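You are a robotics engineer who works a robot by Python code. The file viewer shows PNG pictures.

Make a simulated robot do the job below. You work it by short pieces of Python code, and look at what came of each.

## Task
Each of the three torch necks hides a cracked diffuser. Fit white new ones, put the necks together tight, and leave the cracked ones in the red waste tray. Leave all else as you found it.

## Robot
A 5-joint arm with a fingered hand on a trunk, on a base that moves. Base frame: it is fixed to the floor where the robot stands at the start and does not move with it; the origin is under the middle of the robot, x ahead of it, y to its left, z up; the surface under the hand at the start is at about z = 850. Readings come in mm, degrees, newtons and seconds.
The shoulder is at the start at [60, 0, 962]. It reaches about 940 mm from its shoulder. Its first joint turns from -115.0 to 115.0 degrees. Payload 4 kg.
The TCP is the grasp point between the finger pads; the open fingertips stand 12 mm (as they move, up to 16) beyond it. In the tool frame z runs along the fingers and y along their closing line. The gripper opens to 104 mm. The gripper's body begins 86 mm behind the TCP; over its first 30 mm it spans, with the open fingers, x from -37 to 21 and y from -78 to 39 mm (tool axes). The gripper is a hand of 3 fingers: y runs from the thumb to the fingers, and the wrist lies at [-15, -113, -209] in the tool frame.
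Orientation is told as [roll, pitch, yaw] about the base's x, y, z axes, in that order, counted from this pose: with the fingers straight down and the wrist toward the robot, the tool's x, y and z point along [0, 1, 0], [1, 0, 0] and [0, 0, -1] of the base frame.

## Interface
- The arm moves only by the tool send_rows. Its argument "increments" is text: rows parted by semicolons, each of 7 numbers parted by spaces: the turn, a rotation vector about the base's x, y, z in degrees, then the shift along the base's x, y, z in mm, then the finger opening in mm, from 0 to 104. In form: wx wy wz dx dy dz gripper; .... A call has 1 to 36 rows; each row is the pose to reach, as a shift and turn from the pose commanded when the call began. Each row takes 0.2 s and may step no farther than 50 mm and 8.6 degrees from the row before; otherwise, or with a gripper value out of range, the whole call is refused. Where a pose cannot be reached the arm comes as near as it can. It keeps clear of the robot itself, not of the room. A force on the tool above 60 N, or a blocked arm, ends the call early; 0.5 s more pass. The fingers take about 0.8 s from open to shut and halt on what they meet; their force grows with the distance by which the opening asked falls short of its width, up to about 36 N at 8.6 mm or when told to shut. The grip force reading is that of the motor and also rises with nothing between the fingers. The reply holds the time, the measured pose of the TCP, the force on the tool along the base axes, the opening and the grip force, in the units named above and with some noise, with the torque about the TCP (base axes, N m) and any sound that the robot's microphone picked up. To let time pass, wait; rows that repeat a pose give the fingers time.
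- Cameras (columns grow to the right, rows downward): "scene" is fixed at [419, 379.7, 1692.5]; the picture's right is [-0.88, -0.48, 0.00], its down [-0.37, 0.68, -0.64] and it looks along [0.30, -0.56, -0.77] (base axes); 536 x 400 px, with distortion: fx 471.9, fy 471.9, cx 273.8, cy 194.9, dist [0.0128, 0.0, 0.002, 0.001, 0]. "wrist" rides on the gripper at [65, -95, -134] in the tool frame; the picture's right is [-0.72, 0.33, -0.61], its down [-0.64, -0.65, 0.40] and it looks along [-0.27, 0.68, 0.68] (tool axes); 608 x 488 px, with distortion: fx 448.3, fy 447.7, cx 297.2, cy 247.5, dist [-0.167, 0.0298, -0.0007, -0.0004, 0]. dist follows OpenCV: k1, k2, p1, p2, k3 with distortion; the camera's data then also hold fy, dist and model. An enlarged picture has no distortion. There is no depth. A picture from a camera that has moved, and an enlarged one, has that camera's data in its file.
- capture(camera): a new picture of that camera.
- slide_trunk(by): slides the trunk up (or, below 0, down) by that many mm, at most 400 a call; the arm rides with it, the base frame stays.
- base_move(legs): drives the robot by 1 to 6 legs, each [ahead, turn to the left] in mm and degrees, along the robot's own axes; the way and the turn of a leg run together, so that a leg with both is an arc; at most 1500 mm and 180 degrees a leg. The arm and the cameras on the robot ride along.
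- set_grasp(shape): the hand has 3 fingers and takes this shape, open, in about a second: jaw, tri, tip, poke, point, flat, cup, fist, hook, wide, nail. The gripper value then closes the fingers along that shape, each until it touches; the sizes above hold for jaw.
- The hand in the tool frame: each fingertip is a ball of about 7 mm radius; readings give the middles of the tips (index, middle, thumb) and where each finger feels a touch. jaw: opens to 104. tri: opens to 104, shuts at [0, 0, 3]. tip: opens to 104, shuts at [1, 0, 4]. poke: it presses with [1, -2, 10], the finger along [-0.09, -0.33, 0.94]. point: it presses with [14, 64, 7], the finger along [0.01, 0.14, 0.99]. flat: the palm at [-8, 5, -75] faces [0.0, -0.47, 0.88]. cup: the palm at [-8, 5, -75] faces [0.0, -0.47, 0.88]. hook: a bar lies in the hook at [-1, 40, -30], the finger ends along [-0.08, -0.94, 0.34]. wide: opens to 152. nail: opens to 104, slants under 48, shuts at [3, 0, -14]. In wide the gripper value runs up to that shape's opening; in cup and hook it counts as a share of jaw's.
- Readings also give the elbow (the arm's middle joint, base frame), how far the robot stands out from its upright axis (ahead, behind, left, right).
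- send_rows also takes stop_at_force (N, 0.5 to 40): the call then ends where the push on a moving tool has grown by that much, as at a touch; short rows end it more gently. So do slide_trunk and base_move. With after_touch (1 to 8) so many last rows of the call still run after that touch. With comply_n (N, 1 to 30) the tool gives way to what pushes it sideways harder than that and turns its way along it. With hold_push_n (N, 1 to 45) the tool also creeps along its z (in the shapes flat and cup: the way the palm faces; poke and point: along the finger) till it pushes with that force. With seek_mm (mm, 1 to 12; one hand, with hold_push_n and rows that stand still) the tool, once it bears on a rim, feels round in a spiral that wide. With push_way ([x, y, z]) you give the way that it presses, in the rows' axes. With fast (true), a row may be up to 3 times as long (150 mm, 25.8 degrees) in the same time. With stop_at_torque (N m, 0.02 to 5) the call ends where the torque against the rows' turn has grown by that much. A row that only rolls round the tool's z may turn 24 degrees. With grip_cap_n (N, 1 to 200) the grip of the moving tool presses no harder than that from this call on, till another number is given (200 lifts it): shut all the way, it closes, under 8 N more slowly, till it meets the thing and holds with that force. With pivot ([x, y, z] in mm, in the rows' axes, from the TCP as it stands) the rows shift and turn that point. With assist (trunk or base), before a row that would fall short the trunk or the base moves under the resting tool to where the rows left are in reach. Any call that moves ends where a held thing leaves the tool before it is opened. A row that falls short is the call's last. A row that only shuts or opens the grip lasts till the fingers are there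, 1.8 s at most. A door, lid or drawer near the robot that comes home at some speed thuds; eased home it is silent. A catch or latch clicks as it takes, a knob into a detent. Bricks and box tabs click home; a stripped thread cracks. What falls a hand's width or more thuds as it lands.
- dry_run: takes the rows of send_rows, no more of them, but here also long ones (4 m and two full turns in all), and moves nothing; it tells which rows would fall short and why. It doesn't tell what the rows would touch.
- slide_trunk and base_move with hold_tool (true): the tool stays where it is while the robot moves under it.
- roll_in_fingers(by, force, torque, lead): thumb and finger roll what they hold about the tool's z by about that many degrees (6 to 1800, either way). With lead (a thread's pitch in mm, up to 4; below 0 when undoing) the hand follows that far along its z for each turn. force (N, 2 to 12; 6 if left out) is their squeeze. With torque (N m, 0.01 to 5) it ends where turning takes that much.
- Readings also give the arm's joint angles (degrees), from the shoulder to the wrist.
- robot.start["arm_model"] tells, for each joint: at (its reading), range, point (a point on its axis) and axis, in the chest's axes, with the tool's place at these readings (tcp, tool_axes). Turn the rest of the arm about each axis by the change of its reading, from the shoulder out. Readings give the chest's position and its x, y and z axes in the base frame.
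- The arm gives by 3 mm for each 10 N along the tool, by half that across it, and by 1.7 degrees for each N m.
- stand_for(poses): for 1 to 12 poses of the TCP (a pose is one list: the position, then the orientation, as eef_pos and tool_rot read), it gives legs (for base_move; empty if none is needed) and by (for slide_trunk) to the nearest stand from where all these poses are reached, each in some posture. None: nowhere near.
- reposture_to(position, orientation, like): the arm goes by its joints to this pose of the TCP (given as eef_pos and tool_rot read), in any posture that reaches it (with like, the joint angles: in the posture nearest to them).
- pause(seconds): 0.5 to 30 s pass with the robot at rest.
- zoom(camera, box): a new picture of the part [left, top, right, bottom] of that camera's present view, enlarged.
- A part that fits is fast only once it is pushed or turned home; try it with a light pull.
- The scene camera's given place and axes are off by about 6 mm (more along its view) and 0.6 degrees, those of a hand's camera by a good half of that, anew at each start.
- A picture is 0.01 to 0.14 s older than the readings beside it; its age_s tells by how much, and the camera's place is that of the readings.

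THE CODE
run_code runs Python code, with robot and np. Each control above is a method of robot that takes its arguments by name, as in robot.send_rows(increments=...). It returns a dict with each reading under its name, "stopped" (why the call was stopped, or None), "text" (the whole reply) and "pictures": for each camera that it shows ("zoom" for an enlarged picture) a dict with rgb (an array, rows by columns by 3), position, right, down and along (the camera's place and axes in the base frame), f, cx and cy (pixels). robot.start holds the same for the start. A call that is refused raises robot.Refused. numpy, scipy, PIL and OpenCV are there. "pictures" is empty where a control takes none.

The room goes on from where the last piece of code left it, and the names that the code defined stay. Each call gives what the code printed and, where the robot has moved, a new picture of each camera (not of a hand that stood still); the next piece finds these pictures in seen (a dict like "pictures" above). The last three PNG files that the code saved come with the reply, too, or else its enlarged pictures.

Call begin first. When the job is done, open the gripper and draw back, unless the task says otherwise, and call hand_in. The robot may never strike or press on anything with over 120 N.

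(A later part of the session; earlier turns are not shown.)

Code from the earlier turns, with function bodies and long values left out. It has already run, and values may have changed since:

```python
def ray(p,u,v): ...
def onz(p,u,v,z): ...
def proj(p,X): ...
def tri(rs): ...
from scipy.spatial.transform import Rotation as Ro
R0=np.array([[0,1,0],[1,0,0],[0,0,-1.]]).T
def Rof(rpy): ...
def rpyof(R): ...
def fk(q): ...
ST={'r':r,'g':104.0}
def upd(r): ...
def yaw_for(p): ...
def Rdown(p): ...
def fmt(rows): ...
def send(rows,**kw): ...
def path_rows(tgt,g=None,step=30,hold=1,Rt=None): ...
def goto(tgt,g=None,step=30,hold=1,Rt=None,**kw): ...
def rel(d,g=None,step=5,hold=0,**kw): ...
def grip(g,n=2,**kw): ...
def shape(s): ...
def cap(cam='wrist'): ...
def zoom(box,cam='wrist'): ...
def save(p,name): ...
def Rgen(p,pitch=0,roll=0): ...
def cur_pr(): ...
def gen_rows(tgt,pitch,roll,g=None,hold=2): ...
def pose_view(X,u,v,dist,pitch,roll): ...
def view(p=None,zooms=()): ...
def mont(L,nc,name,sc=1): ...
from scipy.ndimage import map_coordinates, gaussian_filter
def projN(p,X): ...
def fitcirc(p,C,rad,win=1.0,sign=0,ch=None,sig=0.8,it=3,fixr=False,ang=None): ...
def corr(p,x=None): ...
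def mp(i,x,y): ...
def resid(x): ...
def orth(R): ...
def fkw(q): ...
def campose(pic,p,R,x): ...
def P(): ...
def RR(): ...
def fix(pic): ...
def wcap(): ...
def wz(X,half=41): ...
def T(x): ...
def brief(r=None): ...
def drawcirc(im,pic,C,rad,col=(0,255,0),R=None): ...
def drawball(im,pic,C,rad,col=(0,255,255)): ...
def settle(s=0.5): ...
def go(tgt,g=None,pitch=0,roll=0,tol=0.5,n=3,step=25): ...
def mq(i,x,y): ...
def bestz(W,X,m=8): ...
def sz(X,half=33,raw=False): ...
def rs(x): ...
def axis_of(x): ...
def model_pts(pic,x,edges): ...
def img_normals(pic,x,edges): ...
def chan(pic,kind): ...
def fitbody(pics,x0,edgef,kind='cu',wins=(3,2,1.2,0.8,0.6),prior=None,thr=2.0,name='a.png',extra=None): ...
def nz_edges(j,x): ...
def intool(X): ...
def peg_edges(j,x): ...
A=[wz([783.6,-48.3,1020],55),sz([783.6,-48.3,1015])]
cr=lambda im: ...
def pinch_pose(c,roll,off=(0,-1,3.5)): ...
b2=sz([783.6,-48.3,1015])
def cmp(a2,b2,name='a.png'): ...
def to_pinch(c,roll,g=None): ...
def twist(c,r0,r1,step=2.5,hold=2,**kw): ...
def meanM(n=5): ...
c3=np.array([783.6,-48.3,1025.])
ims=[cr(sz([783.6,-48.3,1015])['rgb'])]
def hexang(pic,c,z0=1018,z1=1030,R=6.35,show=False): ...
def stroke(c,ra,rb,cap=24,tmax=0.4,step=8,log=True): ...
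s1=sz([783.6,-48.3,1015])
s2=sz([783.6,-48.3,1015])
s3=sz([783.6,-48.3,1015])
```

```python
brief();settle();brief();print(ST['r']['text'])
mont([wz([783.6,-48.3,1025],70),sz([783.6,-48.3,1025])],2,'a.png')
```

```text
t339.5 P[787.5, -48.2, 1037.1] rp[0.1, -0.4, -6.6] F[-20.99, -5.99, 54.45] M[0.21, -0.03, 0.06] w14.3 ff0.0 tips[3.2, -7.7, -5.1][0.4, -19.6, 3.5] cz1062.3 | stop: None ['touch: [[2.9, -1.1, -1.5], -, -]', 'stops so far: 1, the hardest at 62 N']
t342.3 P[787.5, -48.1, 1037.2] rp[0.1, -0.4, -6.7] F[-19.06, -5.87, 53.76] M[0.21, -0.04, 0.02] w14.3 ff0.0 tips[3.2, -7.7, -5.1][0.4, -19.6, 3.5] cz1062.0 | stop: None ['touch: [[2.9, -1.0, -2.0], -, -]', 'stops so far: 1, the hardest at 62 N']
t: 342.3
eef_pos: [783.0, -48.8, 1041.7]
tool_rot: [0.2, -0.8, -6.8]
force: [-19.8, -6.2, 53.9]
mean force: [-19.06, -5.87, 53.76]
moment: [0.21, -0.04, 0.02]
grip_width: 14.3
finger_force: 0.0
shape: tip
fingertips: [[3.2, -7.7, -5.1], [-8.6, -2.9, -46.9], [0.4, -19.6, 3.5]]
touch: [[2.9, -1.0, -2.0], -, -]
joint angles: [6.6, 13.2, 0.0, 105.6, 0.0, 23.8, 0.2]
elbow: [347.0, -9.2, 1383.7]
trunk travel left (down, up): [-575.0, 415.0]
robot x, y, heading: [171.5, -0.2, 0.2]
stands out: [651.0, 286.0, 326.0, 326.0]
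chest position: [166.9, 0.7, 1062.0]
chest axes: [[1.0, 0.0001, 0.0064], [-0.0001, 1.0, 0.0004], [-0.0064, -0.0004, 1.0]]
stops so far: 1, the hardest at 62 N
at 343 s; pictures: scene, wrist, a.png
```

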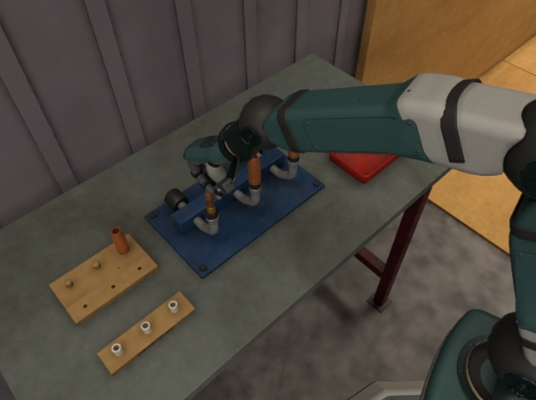

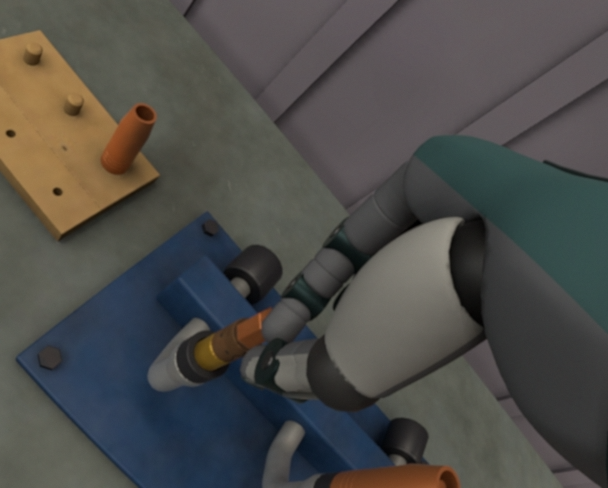

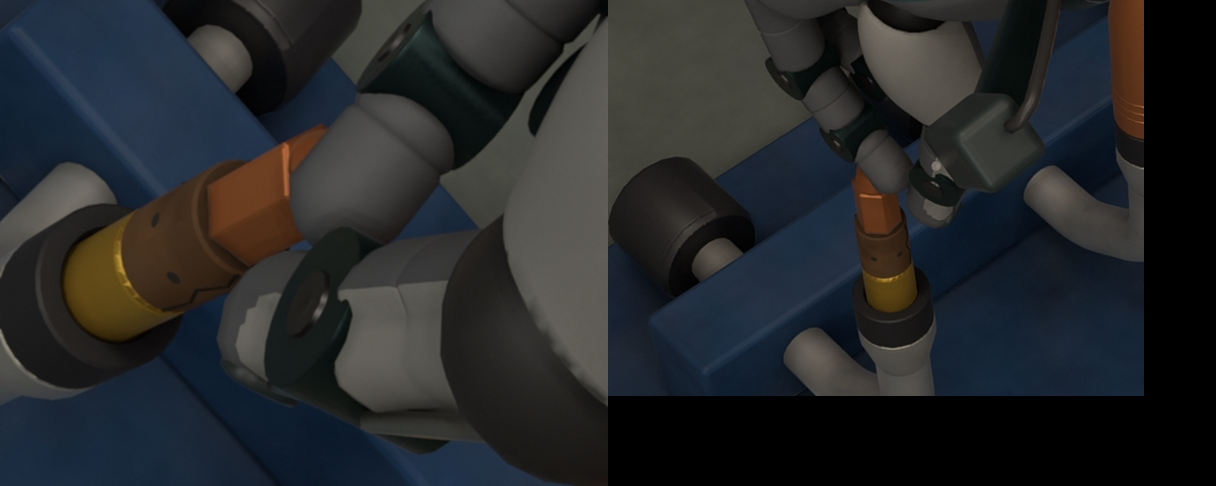

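```python
rel([-3,0,45],step=5,hold=2);brief();settle();brief();print(ST['r']['text'])
s4=sz([783.6,-48.3,1015]);print(hexang(s4,c3));cmp(s2,s4)
```

```text
t347.8 P[784.5, -50.0, 1058.2] rp[-0.1, 0.7, -6.5] F[-0.17, 0.06, -0.15] M[0.0, -0.01, 0.0] w22.8 ff0.0 tips[-0.3, 20.2, 3.6][0.4, -19.6, 3.5] cz1061.8 | stop: None ['stops so far: 1, the hardest at 62 N']
t348.3 P[784.5, -50.0, 1058.2] rp[-0.1, 0.7, -6.5] F[0.25, -0.05, -0.04] M[0.0, -0.03, -0.03] w22.2 ff0.0 tips[-0.4, 19.3, 3.9][0.4, -19.6, 3.5] cz1061.8 | stop: None ['stops so far: 1, the hardest at 62 N']
t: 348.3
eef_pos: [784.5, -50.7, 1057.2]
tool_rot: [-0.1, 0.7, -6.6]
force: [0.2, -0.2, -0.2]
mean force: [0.25, -0.05, -0.04]
moment: [0.0, -0.03, -0.03]
grip_width: 22.2
finger_force: 0.0
shape: tip
fingertips: [[-0.4, 19.3, 3.9], [-8.6, -2.9, -46.9], [0.4, -19.6, 3.5]]
joint angles: [6.8, 12.0, 0.0, 103.2, 0.0, 28.5, -0.2]
elbow: [337.0, -10.9, 1386.1]
trunk travel left (down, up): [-575.0, 415.0]
robot x, y, heading: [171.5, -0.2, 0.2]
stands out: [658.0, 286.0, 326.0, 326.0]
chest position: [172.2, -0.6, 1061.8]
chest axes: [[1.0, 0.0002, 0.0], [-0.0002, 1.0, -0.0001], [0.0, 0.0001, 1.0]]
stops so far: 1, the hardest at 62 N
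(np.float64(26.0), np.float64(-0.10000000000000009))
at 348 s; pictures: scene, wrist, a.png
```

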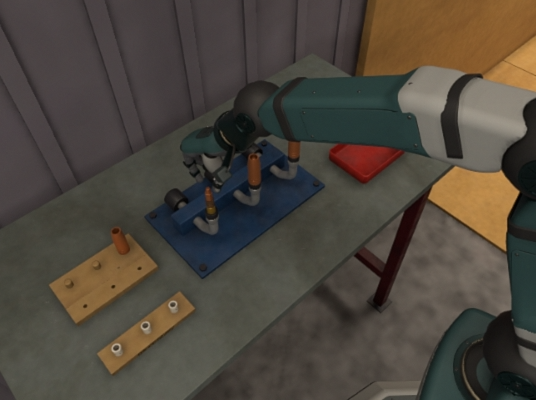

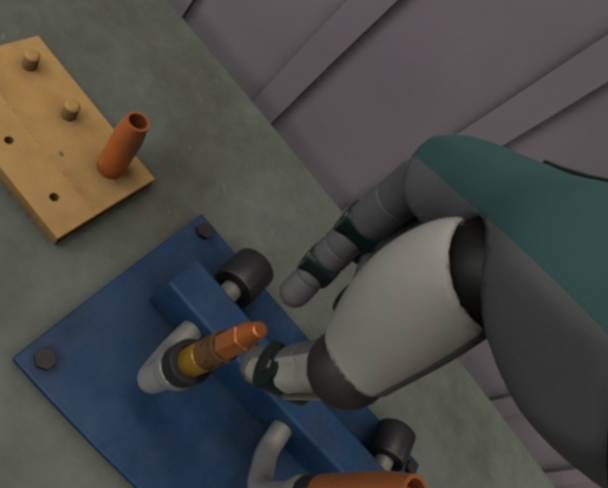

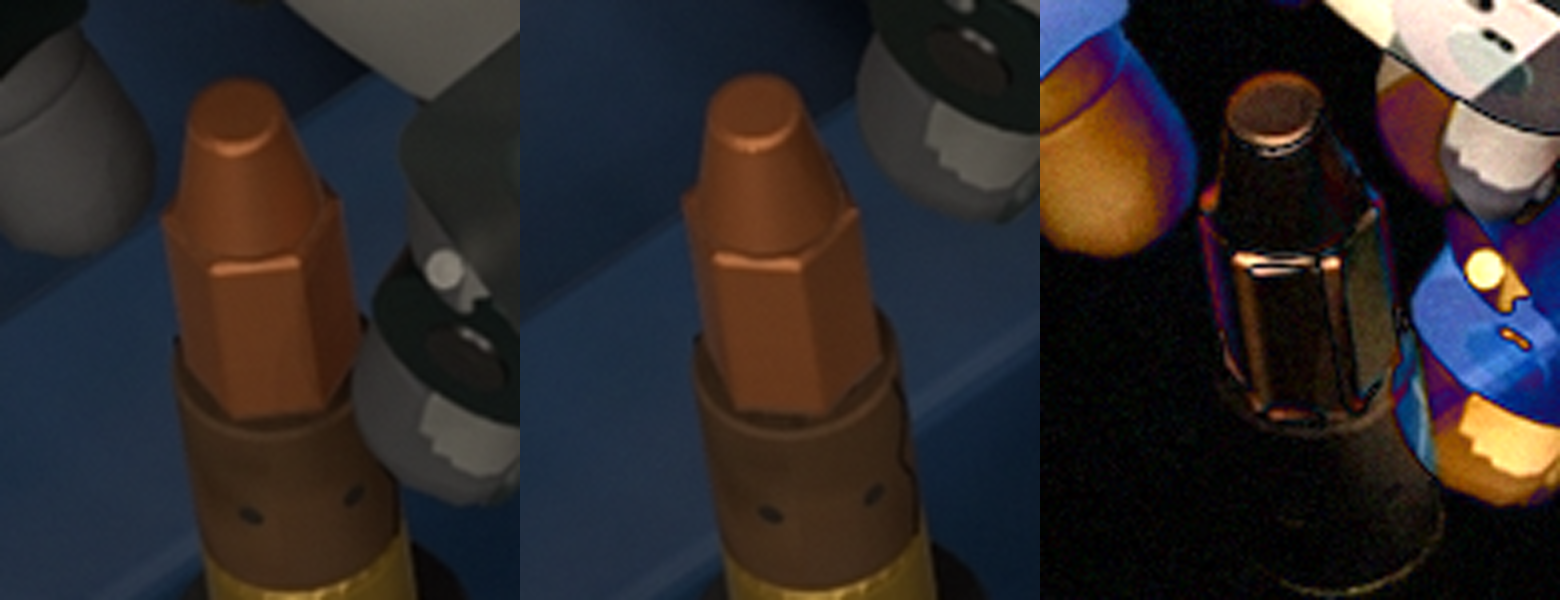

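```python
class Halt(Exception): pass
def Fnow(): return np.array(ST['r'].get('mean force',ST['r']['force']))
def go(tgt,g=None,pitch=0,roll=0,tol=0.5,n=3,step=25,guard=None,fmax=5):
    tgt=np.array(tgt,float);kw={} if guard is None else dict(stop_at_force=guard)
    for i in range(n+1):
        if i and np.linalg.norm(P()-tgt)<tol: break
        r=send(gen_rows(tgt,pitch,roll,g),**kw)
        if r['stopped'] or np.linalg.norm(Fnow())>fmax:
            brief();raise Halt('contact in go')
    return ST['r']
def collar_edges(j,x):
    R,h,rb=x[5:8] if len(x)>5 else COL
    return [('sil',-1,R,-h,R,10),('arc',-h,R,(-80,80),24),('arc',0,rb,(-80,80),24),('sil',4,rb,14,rb,10)]
xa,info=fitbody([A[0],A[1]],[783.6,-48.3,979.3,0,0,12.5,12,8.3],collar_edges,kind='gray',prior=[3,3,.01,.01,.01,1,3,1],thr=0.8,wins=(1.5,1,0.6),name='b.png');print(xa.round(2),info);COL=xa[5:].copy()
go([783.6,-48.3,1070]);settle();brief()
xb,info=fitbody([wz([783.6,-48.3,990],50)],xa[:5],collar_edges,kind='gray',prior=[3,3,.01,.01,.01],thr=0.8,wins=(2,1,0.6));print(xb.round(2),info)
xb,info=fitbody([A[0]],xa[:5],collar_edges,kind='gray',prior=[3,3,.01,.01,.01],thr=0.8,wins=(2,1,0.6),name=None);print(xb.round(2),info)
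```

```text
[783.67 -48.5  979.3   -0.    -0.    12.45  13.93   8.09] (0.092, 132, 175)
t351.5 P[784.3, -48.9, 1069.6] rp[-0.1, -0.0, -6.5] F[0.2, -0.02, 0.48] M[-0.02, 0.01, 0.08] w22.2 ff0.2 tips[-0.4, 19.3, 3.9][0.4, -19.6, 3.5] cz1061.8 | stop: None ['stops so far: 1, the hardest at 62 N']
[784.13 -47.28 979.3   -0.     0.  ] (0.047, 88, 88)
[783.74 -48.62 979.3   -0.     0.  ] (0.05, 88, 88)
at 352 s; pictures: scene, wrist, b.png, a.png
```

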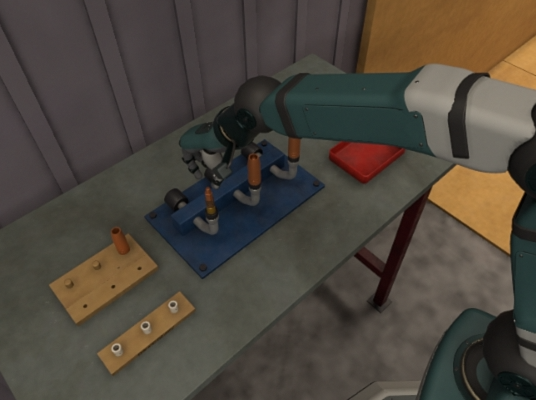

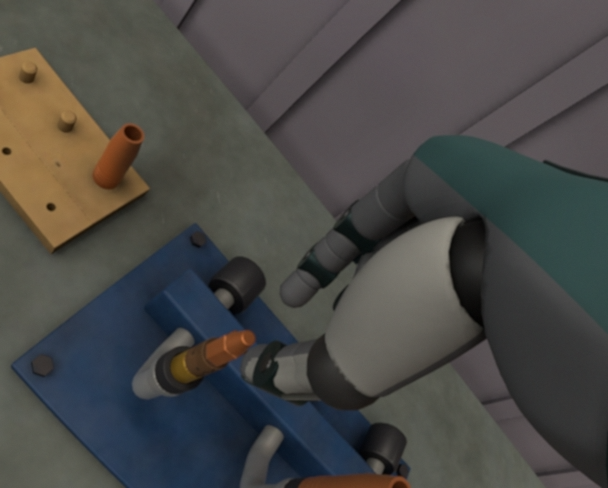

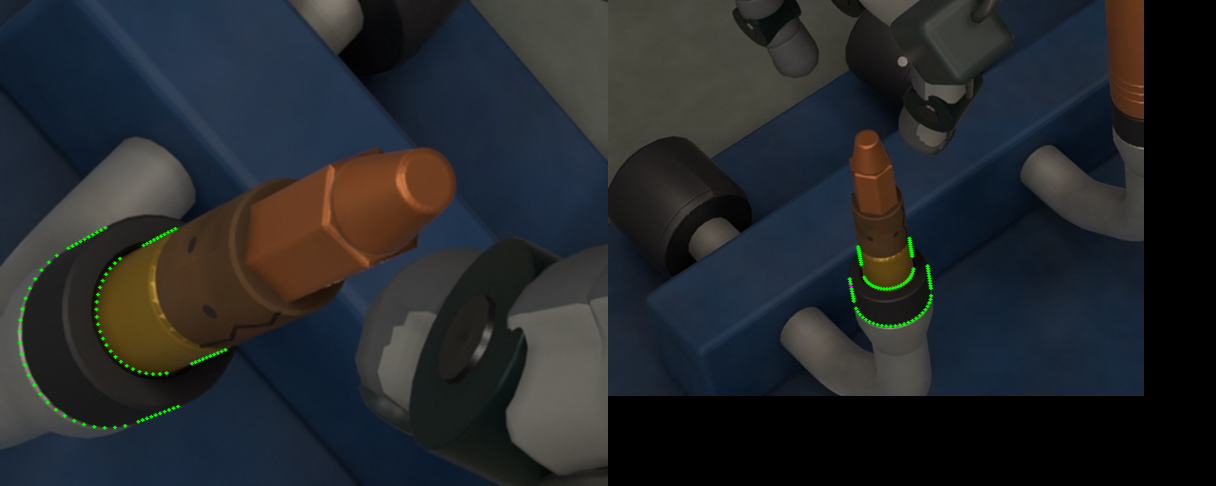

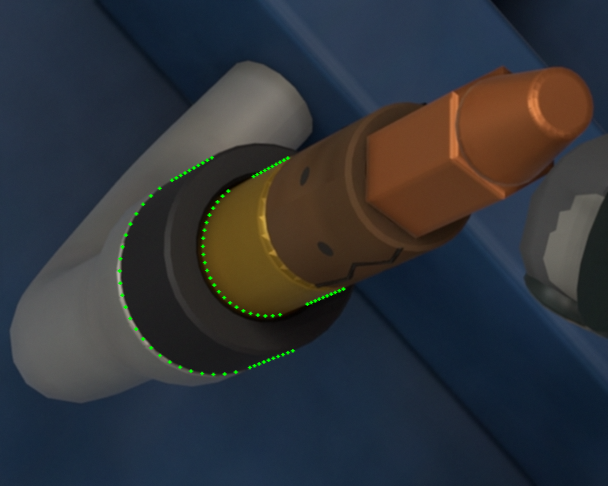

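```python
def fkr(r):
    p,R=fk(r['joint angles']);Rc=orth(np.array(r['chest axes']).T)
    return Rc@p+np.array(r['chest position']),orth(Rc@R)
def P(): return fkr(ST['r'])[0]
def RR(): return fkr(ST['r'])[1]
SH=np.array([232.2,-0.6])
def brief(r=None):
    r=r or ST['r'];p,R=fkr(r)
    ex=[l for l in r['text'].split('\n') if not any(l.startswith(k) for k in ['t:','eef_pos','tool_rot','force','mean force','moment','grip_width','finger_force','shape','fingertips','joint angles','elbow','trunk travel','robot x','stands out','chest','joints allow','stopped','stops so far: 1,'])]
    tp=r['fingertips']
    print(f"t{r['t']} P{p.round(1).tolist()} rp{rpyof(R).round(1).tolist()} F{r.get('mean force',r['force'])} M{r['moment']} w{r['grip_width']} ff{r['finger_force']} tips{tp[0]}{tp[2]}",'| stop:',str(r['stopped'])[:70],ex if ex else '')
def findcollar(c,z=None):
    z=z or wz([c[0],c[1],985],45)
    x,info=fitbody([z],[c[0],c[1],979.3,0,0],collar_edges,kind='gray',prior=[3,3,.01,.01,.01],thr=0.8,wins=(2,1,0.6),name=None)
    return x[:2],info
print(findcollar(c3))
def top_edges(j,x): return [('arc',-0.5,3.45,(95,265),14,1),('sil',-1,3.55,-9,4.85,8,1)]
def tiptop(pic,c,z0,name=None):
    x,info=fitbody([pic],[c[0],c[1],z0,0,0],top_edges,kind='red',prior=[.02,.02,10,.01,.01],wins=(1.5,1,0.6),name=name);return round(x[2],2),info
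print(tiptop(s2,c3,1044.5),tiptop(s4,c3,1045,'b.png'))
grip(22,n=2);go([784.2,-48.4,1029],guard=4,step=10);brief()
r=upd(robot.roll_in_fingers(by=-240,force=5));brief()
settle();brief();s5=sz([783.6,-48.3,1015]);print(hexang(s5,c3,1020,1031),tiptop(s5,c3,1046));cmp(s4,s5)
```

```text
(array([784.58748745, -48.66667343]), (0.048, 87, 88))
(np.float64(1044.3), (0.047, 30, 30)) (np.float64(1044.88), (0.047, 30, 30))
t356.8 P[784.9, -49.2, 1029.7] rp[-0.1, -0.0, -6.5] F[-0.03, 0.06, -0.02] M[-0.02, 0.01, 0.03] w20.6 ff0.0 tips[-0.4, 19.3, 3.9][0.6, -19.4, 3.2] | stop: None 
t375.7 P[784.3, -49.2, 1029.0] rp[-0.0, 0.1, -6.6] F[0.05, -0.04, 0.15] M[0.02, 0.01, 0.0] w13.4 ff0.1 tips[1.6, 14.5, 4.7][-1.3, -16.8, 2.9] | stop: it turns too hard, or the strokes slip, at about 0.01 N m ['fingers rolled: -231.0', 'strokes: 8']
t376.2 P[784.3, -49.2, 1029.0] rp[-0.0, 0.1, -6.6] F[-0.1, -0.07, 0.11] M[0.0, 0.0, 0.0] w17.8 ff0.0 tips[1.1, 15.3, 4.5][0.3, -17.1, 2.3] | stop: None 
(np.float64(30.0), np.float64(-0.20000000000000007)) (np.float64(1045.72), (0.073, 27, 30))
at 376 s; pictures: scene, wrist, b.png, a.png
```

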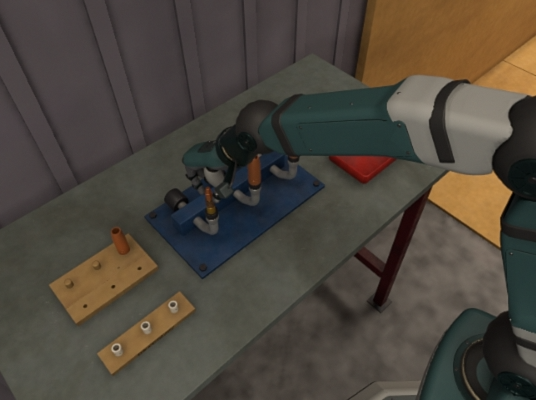

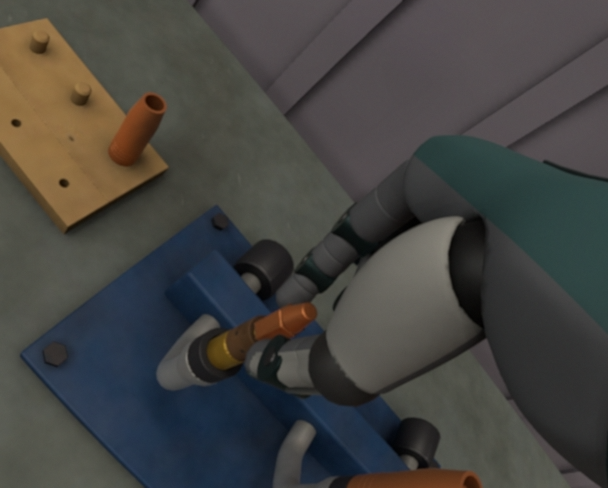

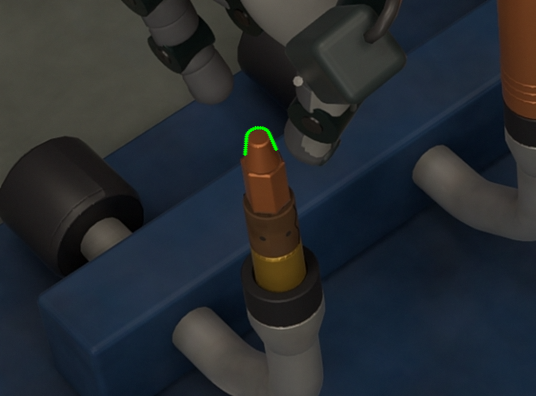

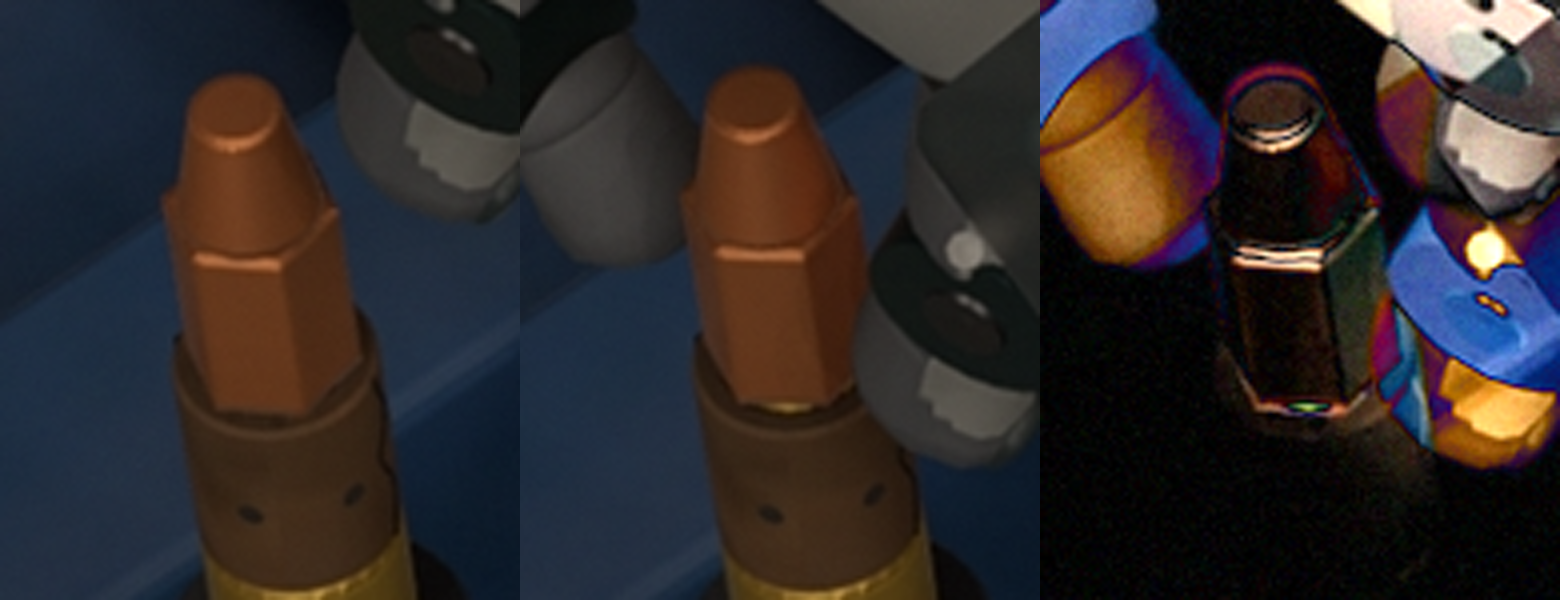

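```python
r=upd(robot.roll_in_fingers(by=-360,force=5,lead=-1.25));brief()
settle();brief();s6=sz([783.6,-48.3,1015]);print(tiptop(s6,c3,1046.5));cmp(s5,s6)
```

```text
t379.0 P[784.2, -49.2, 1030.0] rp[0.0, -0.0, -6.6] F[-1.2, -0.1, 0.03] M[0.01, -0.01, 0.02] w9.1 ff4.9 tips[1.2, 11.0, 4.2][-0.3, -10.7, 3.1] | stop: the wrist has no room to roll ['touch: [[1.1, 5.8, 3.9], -, [0.1, -6.1, 2.7]]', 'fingers rolled: 0.0', 'strokes: 0']
t379.5 P[784.1, -49.2, 1029.0] rp[-0.1, 0.1, -6.5] F[-1.61, -0.56, 0.12] M[0.0, 0.02, 0.01] w9.0 ff31.9 tips[2.0, 9.9, 3.5][-0.2, -10.1, 3.3] | stop: None ['touch: [[0.7, 6.2, 2.7], -, [0.4, -5.9, 3.1]]']
(np.float64(1045.88), (0.044, 30, 30))
at 380 s; pictures: scene, wrist, a.png
```

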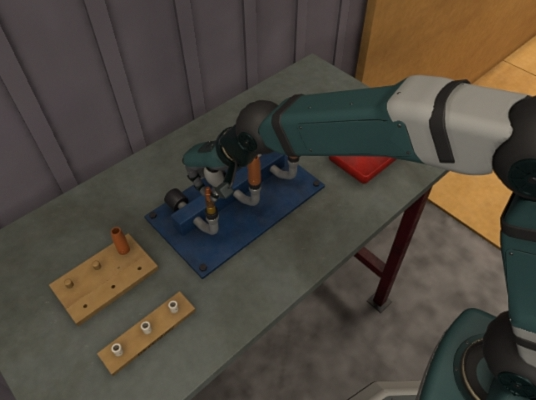

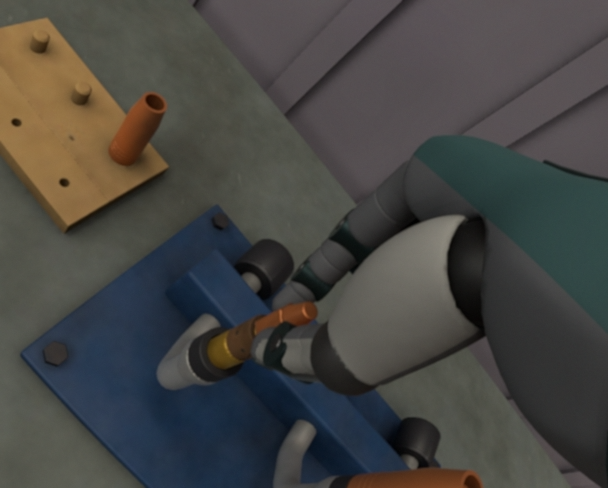

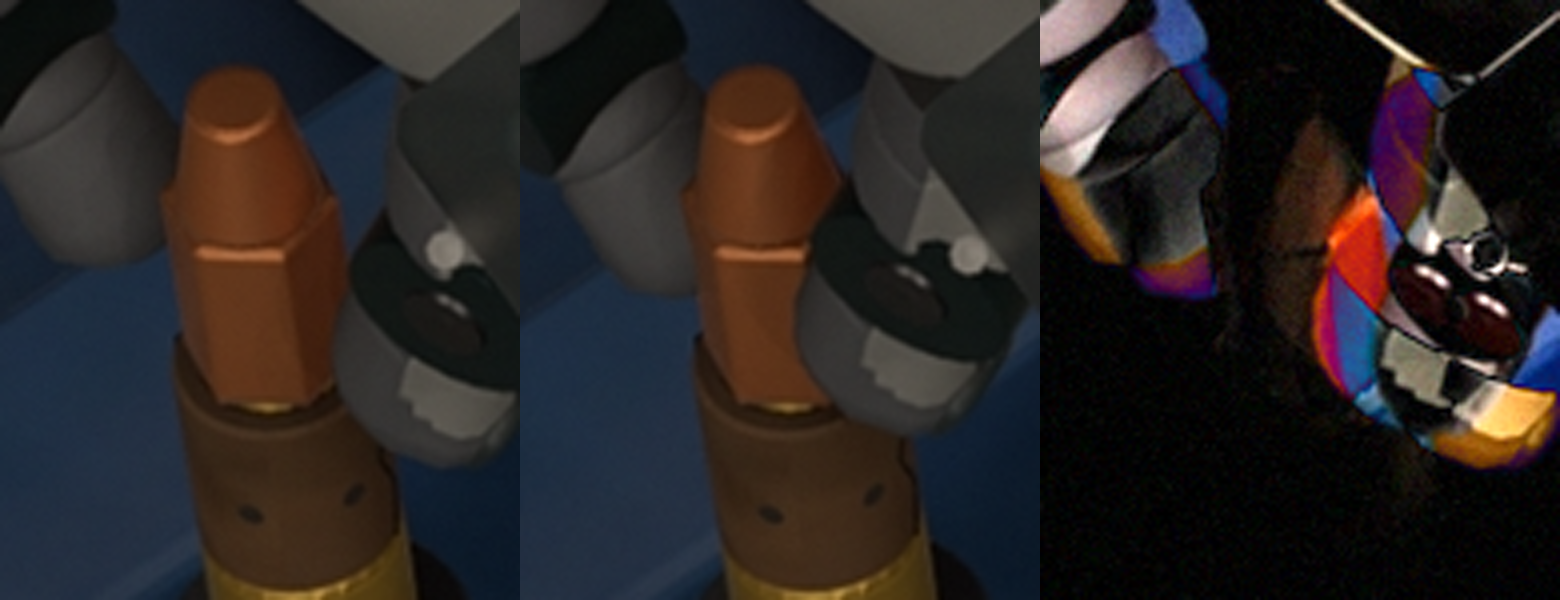

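```python
grip(20,n=2,grip_cap_n=8)
def pulltest(d=4,f=3):
    grip(0,n=4,grip_cap_n=6);z0=P()[2]
    r=rel([0,0,d],step=0.8,stop_at_force=f);settle()
    return r['stopped'] is None and abs(Fnow()[2])<1.5, round(P()[2]-z0,1)
h=1045.8;ims=[]
for i in range(2):
    go([784.3,-48.6,h-15.5],guard=4,tol=0.8,n=1)
    r=upd(robot.roll_in_fingers(by=-360,force=5));brief()
    settle();s6=sz([783.6,-48.3,1015]);h,info=tiptop(s6,c3,h+1);print(h,info);ims.append(cr(s6['rgb']))
mont(ims,3,'a.png')
```

```text
t406.7 P[784.3, -48.2, 1030.3] rp[-0.0, 0.1, -6.5] F[0.16, -0.23, 0.3] M[-0.01, 0.02, 0.01] w14.3 ff0.0 tips[1.2, 15.9, 4.7][-2.2, -16.3, 2.3] | stop: it turns too hard, or the strokes slip, at about 0.02 N m ['fingers rolled: -351.0', 'strokes: 11']
1047.09 (0.043, 28, 30)
t433.2 P[784.3, -49.2, 1033.3] rp[0.1, -0.4, -6.7] F[1.14, -0.86, 0.25] M[0.02, -0.02, -0.01] w14.1 ff0.0 tips[1.3, 14.9, 5.6][-0.2, -16.8, 2.9] | stop: None ['fingers rolled: -363.0', 'strokes: 11']
1048.8 (0.024, 28, 30)
at 434 s; pictures: scene, wrist, a.png
```

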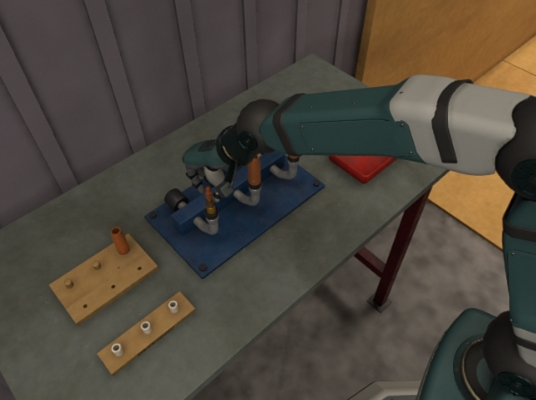

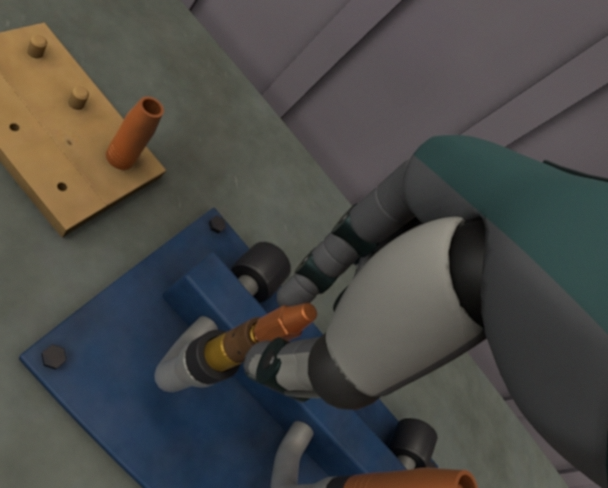

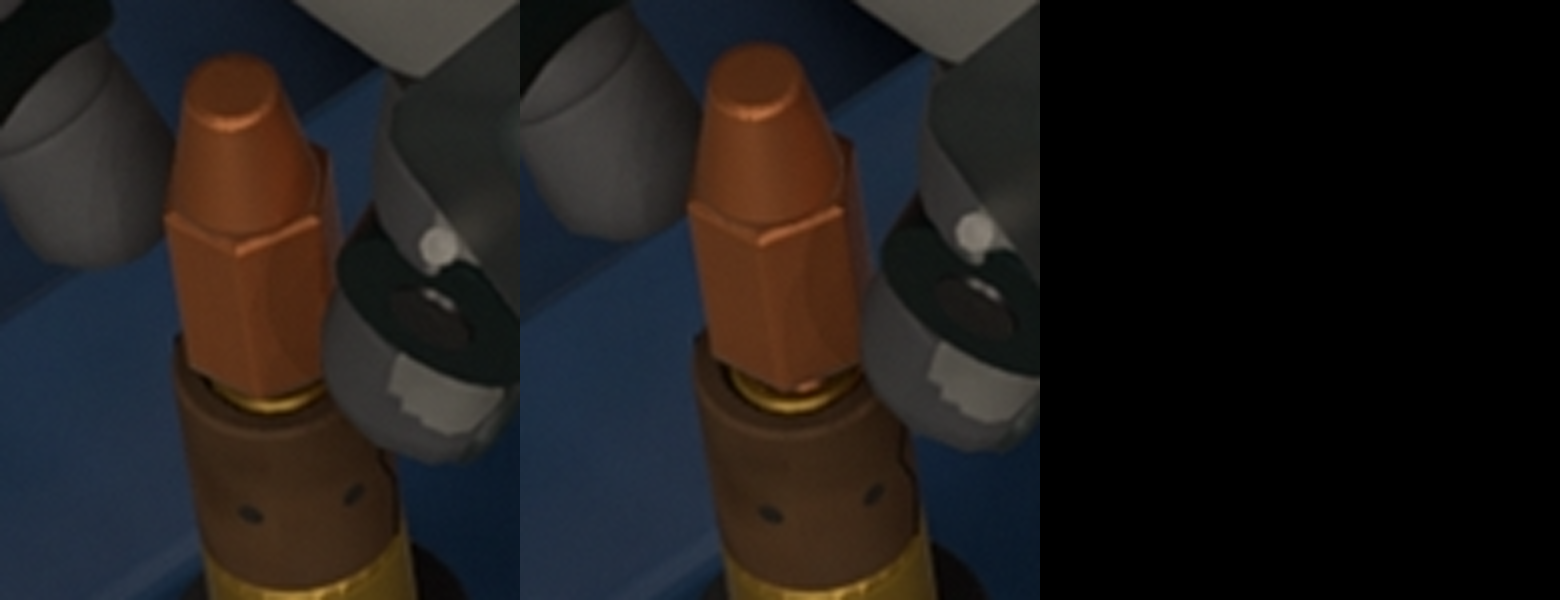

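```python
print(hexang(s6,c3,1022,1034))
r=upd(robot.roll_in_fingers(by=-25,force=5));brief();settle();s6=sz([783.6,-48.3,1015]);print(hexang(s6,c3,1022,1034),tiptop(s6,c3,h))
print(pulltest());brief()
s7=sz([783.6,-48.3,1015]);print(tiptop(s7,c3,h+2));cmp(s6,s7)
```

```text
(np.float64(11.0), np.float64(-0.5))
t440.6 P[784.3, -49.2, 1033.3] rp[0.1, -0.4, -6.7] F[0.71, -0.14, 0.38] M[0.0, -0.01, -0.02] w16.1 ff0.1 tips[1.6, 14.3, 5.0][-1.6, -17.8, 2.6] | stop: None ['fingers rolled: -23.0', 'strokes: 2']
(np.float64(38.0), np.float64(0.09999999999999987)) (np.float64(1048.4), (0.032, 30, 30))
(np.True_, np.float64(3.2))
t444.8 P[784.0, -49.0, 1036.6] rp[0.1, -0.4, -6.7] F[0.79, -0.66, -0.55] M[-0.01, -0.01, 0.04] w9.8 ff6.2 tips[0.9, 11.5, 4.1][0.7, -12.1, 1.5] | stop: None ['touch: [[-0.4, 5.9, 4.1], -, [1.1, -5.9, 1.4]]']
(np.float64(1050.49), (0.056, 29, 30))
at 445 s; pictures: scene, wrist, a.png
```

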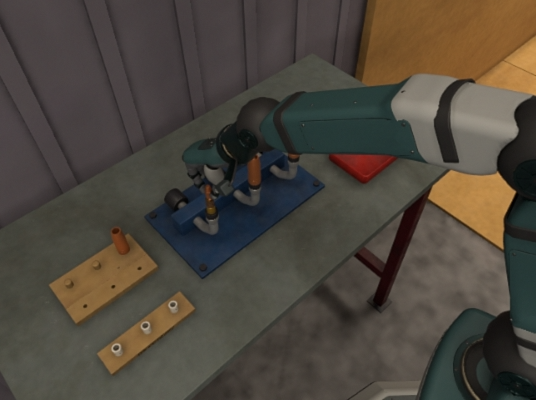

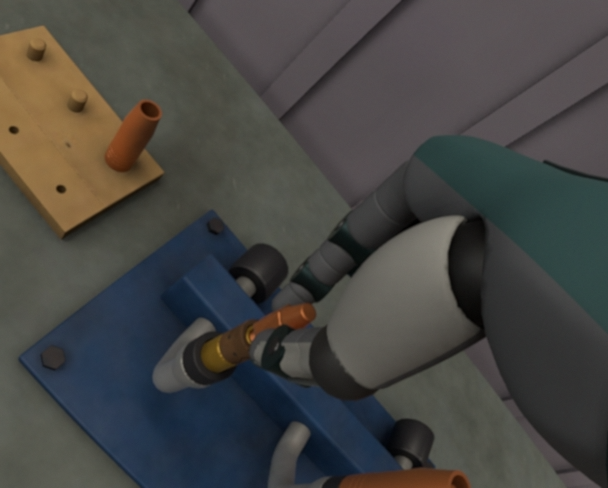

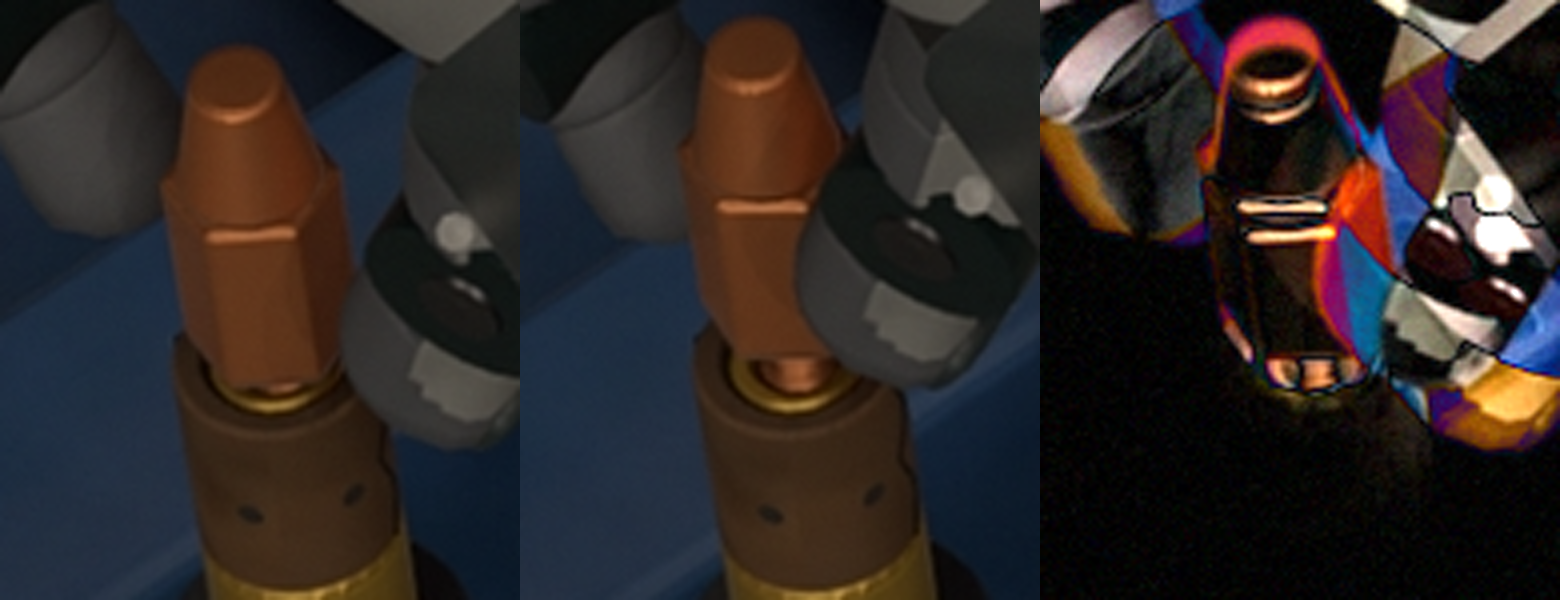

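```python
rel([0,0,8],step=1,stop_at_force=3);brief()
rel([0,0,14],step=2,stop_at_force=3);settle();brief()
B=[wz(T([0,0,12]),50),sz(T([0,0,18]))];mont(B,2,'a.png')
```

```text
t446.8 P[784.5, -48.1, 1045.7] rp[0.1, -0.4, -6.6] F[-0.4, 0.2, -0.1] M[0.0, -0.01, -0.04] w9.8 ff6.3 tips[0.9, 11.5, 4.1][0.7, -12.1, 1.5] | stop: None ['touch: [[-0.4, 6.2, 4.2], -, [1.2, -5.3, 3.4]]']
t449.1 P[783.7, -49.0, 1059.0] rp[0.1, -0.4, -6.7] F[-0.19, -0.24, -0.43] M[0.0, 0.01, -0.02] w10.7 ff5.8 tips[1.2, 9.9, 2.9][0.4, -12.9, 1.4] | stop: None ['touch: [[0.1, 4.8, 4.2], -, [1.4, -7.5, 2.7]]']
at 449 s; pictures: scene, wrist, a.png
```

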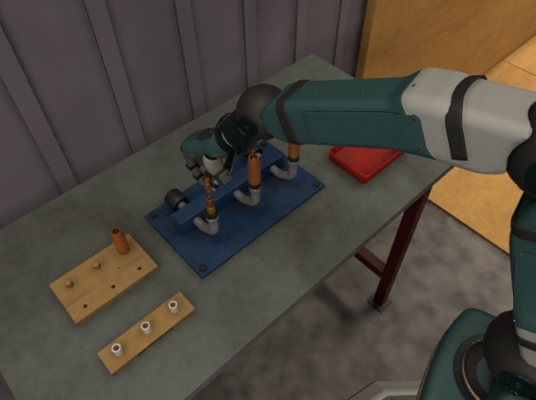

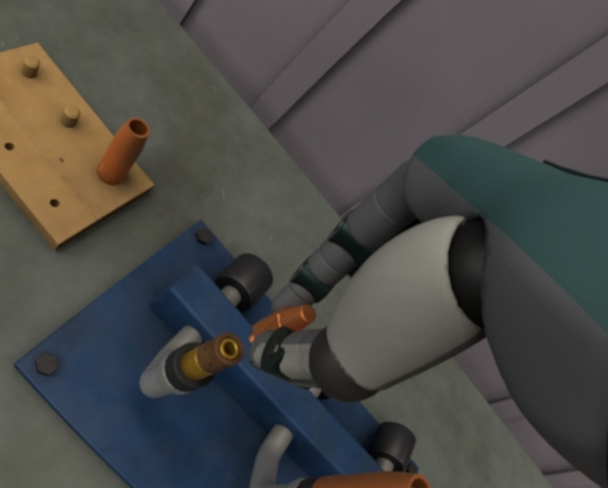

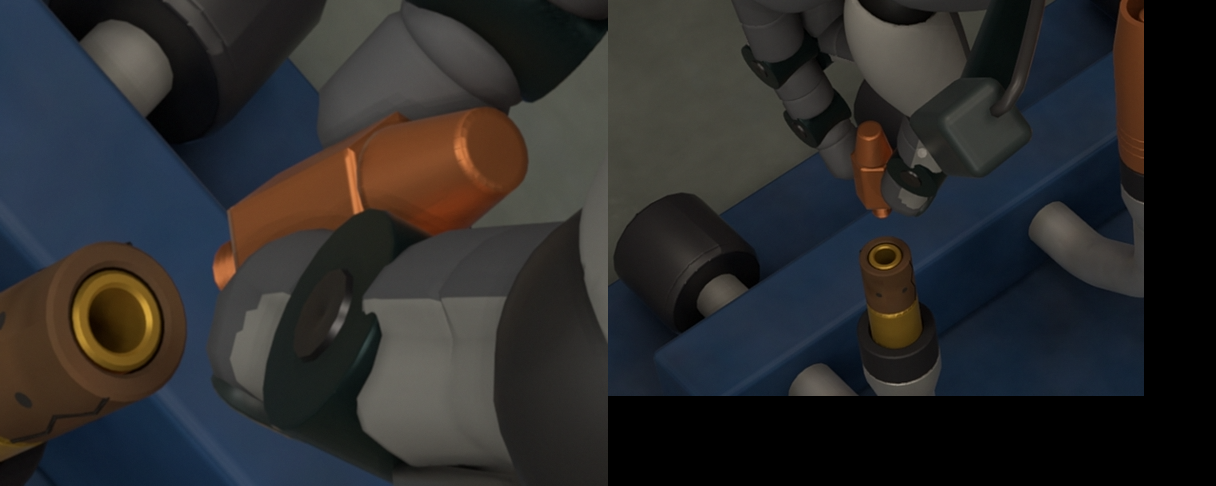

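```python
def tip_edges(j,x):
    L,rs=x[5:7] if len(x)>5 else TP
    e=[('arc',-0.5,3.45,(95,265),14,1),('sil',-1,3.55,-10,5.0,10,1),('arc',-L,rs,(-80,80),12,1),('sil',-L+2.5,rs,-L+0.5,rs,4,1)]
    return e
x0=[*T([0.5,-1.3,-15.2]),0,0,38.5,3]
x,info=fitbody(B,x0,tip_edges,kind='red',prior=[2,2,2,5,5,3,1],wins=(2,1.5,1,0.6));print(x.round(2),info)
TP=x[5:].copy()
print('top',intool(x[:3]).round(2),'bottom',intool(x[:3]-TP[0]*axis_of(x)).round(2))
print(findcollar(c3))
z=wz([784,-48.5,1012],41);im=z['rgb'].copy()
cc=findcollar(c3)[0]
for zz,rad in [(1014.3,3.2),(1014.3,5),(1014.3,8)]: drawcirc(im,z,[*cc,zz],rad)
mont([z,im],2,'b.png')
```

```text
[ 777.72  -43.99 1081.17   -3.8     3.42   41.68    2.79] (0.052, 89, 95)
top [  4.33  -6.32 -22.2 ] bottom [ 2.15 -3.58 19.33]
(array([784.40719647, -48.70512135]), (0.05, 88, 88))
at 449 s; pictures: a.png, b.png
```

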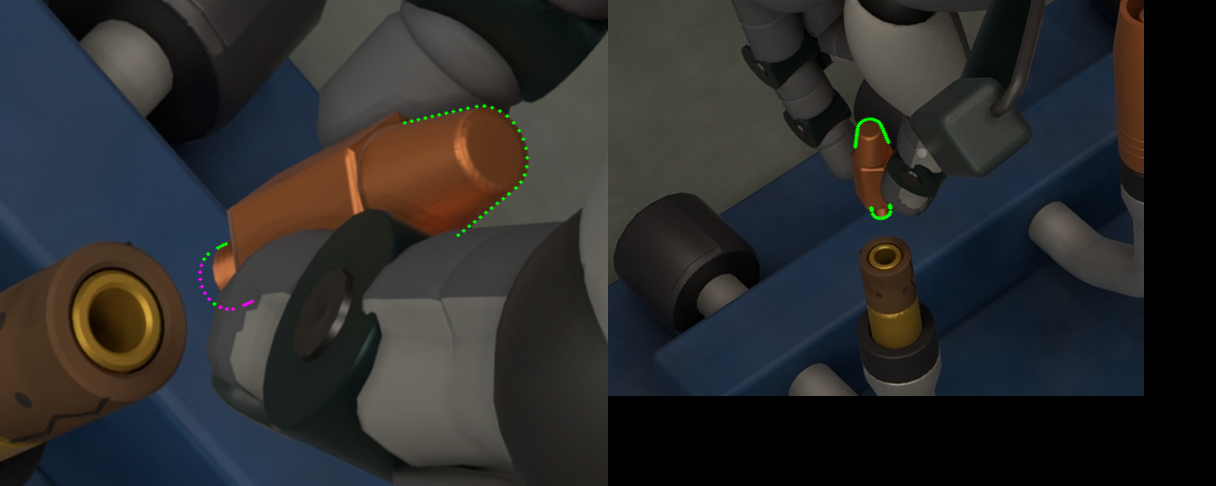

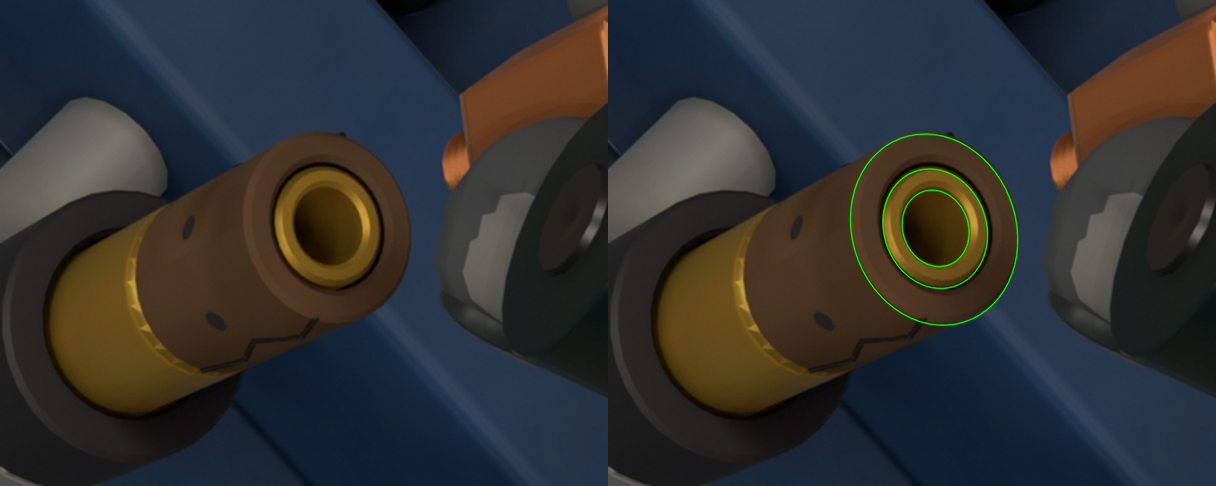

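```python
def HF(): return RR()@R0.T      # hand frame: x along the pinch, y to the left, z up
def tohand(pic):
    H=HF();q=dict(pic);q['position']=H.T@(pic['position']-P())
    for k in ('right','down','along'): q[k]=H.T@pic[k]
    return q
def fromhand(X): return P()+HF()@np.array(X)
Bh=[tohand(B[0])]
x,info=fitbody(Bh,[-1.2,0.5,15.1,0,0,38.5,3],tip_edges,kind='red',prior=[.15,3,.3,.5,8,3,.2],wins=(2,1.5,1,0.6),name=None);print(x.round(2),info,'bottom',(x[:3]-x[5]*axis_of(x)).round(2))
go([795,-10,1085],n=0);go([795,-10,1085],roll=-35,pitch=-10,n=0);settle();brief()
Bh=[tohand(wz(T([0,0,8]),45)),tohand(sz(T([0,0,5])))]
x,info=fitbody(Bh,x,tip_edges,kind='red',prior=[2,3,2,5,8,3,.5],wins=(2,1.5,1,0.6));print(x.round(2),info,'bottom',(x[:3]-x[5]*axis_of(x)).round(2))
```

```text
[-1.22  1.01 16.53 -0.05  0.69 37.56  3.06] (0.075, 40, 45) bottom [ -1.18   0.56 -21.03]
t452.7 P[793.9, -10.3, 1083.3] rp[-24.9, -3.9, 27.2] F[-0.12, -0.17, -0.12] M[-0.04, -0.02, -0.03] w10.4 ff6.1 tips[1.7, 10.3, 4.3][0.0, -11.3, 3.8] | stop: None ['touch: [[-0.1, 5.2, 4.7], -, [1.2, -6.3, 3.4]]']
[-1.96  1.98 18.24  1.58 -2.42 34.79  2.93] (0.094, 71, 96) bottom [ -2.92   3.45 -16.51]
at 453 s; pictures: scene, wrist, a.png
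```

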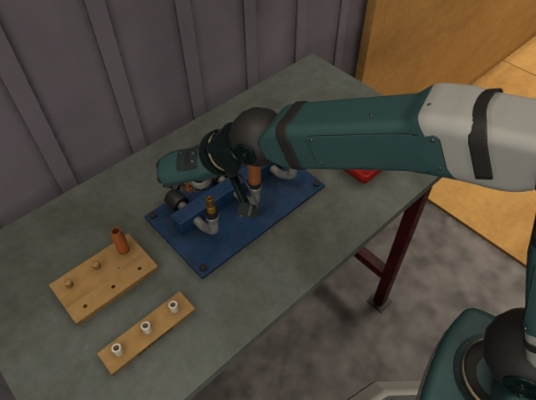

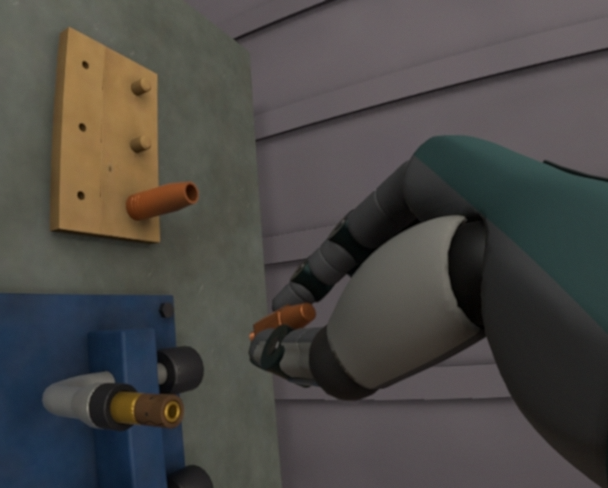

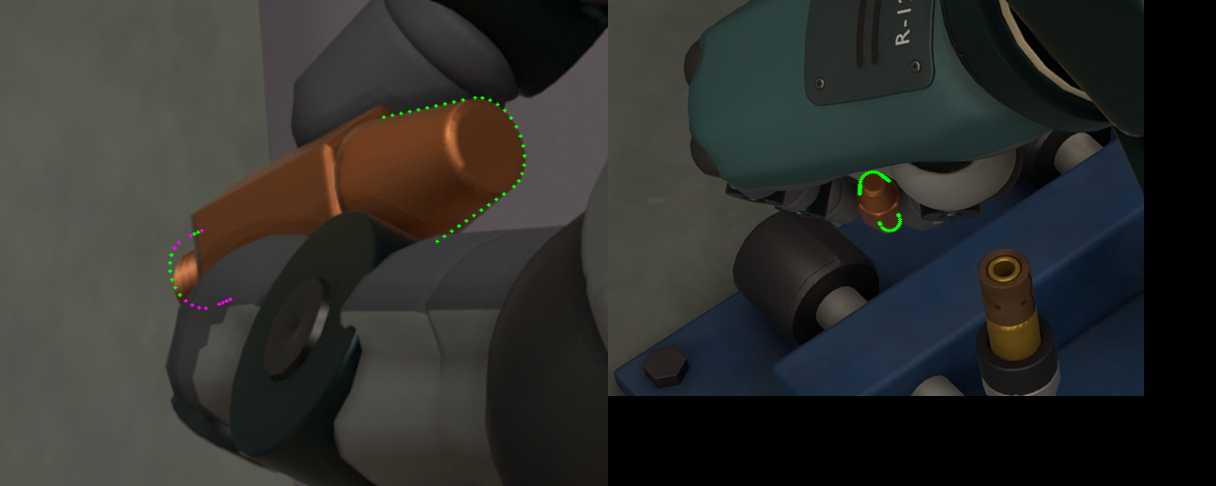

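```python
go([795,30,1100],n=0);go([795,30,1100],roll=45,pitch=-10,n=0);settle();brief()
Bh=[tohand(wz(T([0,0,8]),45)),tohand(sz(T([0,0,5])))]
x,info=fitbody(Bh,[-1.22,1.01,16.53,0,0.7,37.6,3],tip_edges,kind='red',prior=[2,3,2,5,8,3,.5],wins=(2,1.5,1,0.6));print(x.round(2),info,'bottom',(x[:3]-x[5]*axis_of(x)).round(2))
```

```text
t457.9 P[796.2, 30.2, 1099.5] rp[31.1, -0.4, -34.7] F[-0.52, 0.05, -0.08] M[-0.02, 0.02, 0.01] w10.4 ff5.8 tips[1.7, 10.3, 4.3][0.2, -11.9, 2.0] | stop: None ['touch: [[0.9, 4.0, 4.1], -, [1.0, -6.7, 3.9]]']
[-1.82  1.77 17.85 -0.2   2.47 39.05  3.04] (0.167, 56, 97) bottom [ -1.68   0.08 -21.16]
at 458 s; pictures: scene, wrist, a.png
```

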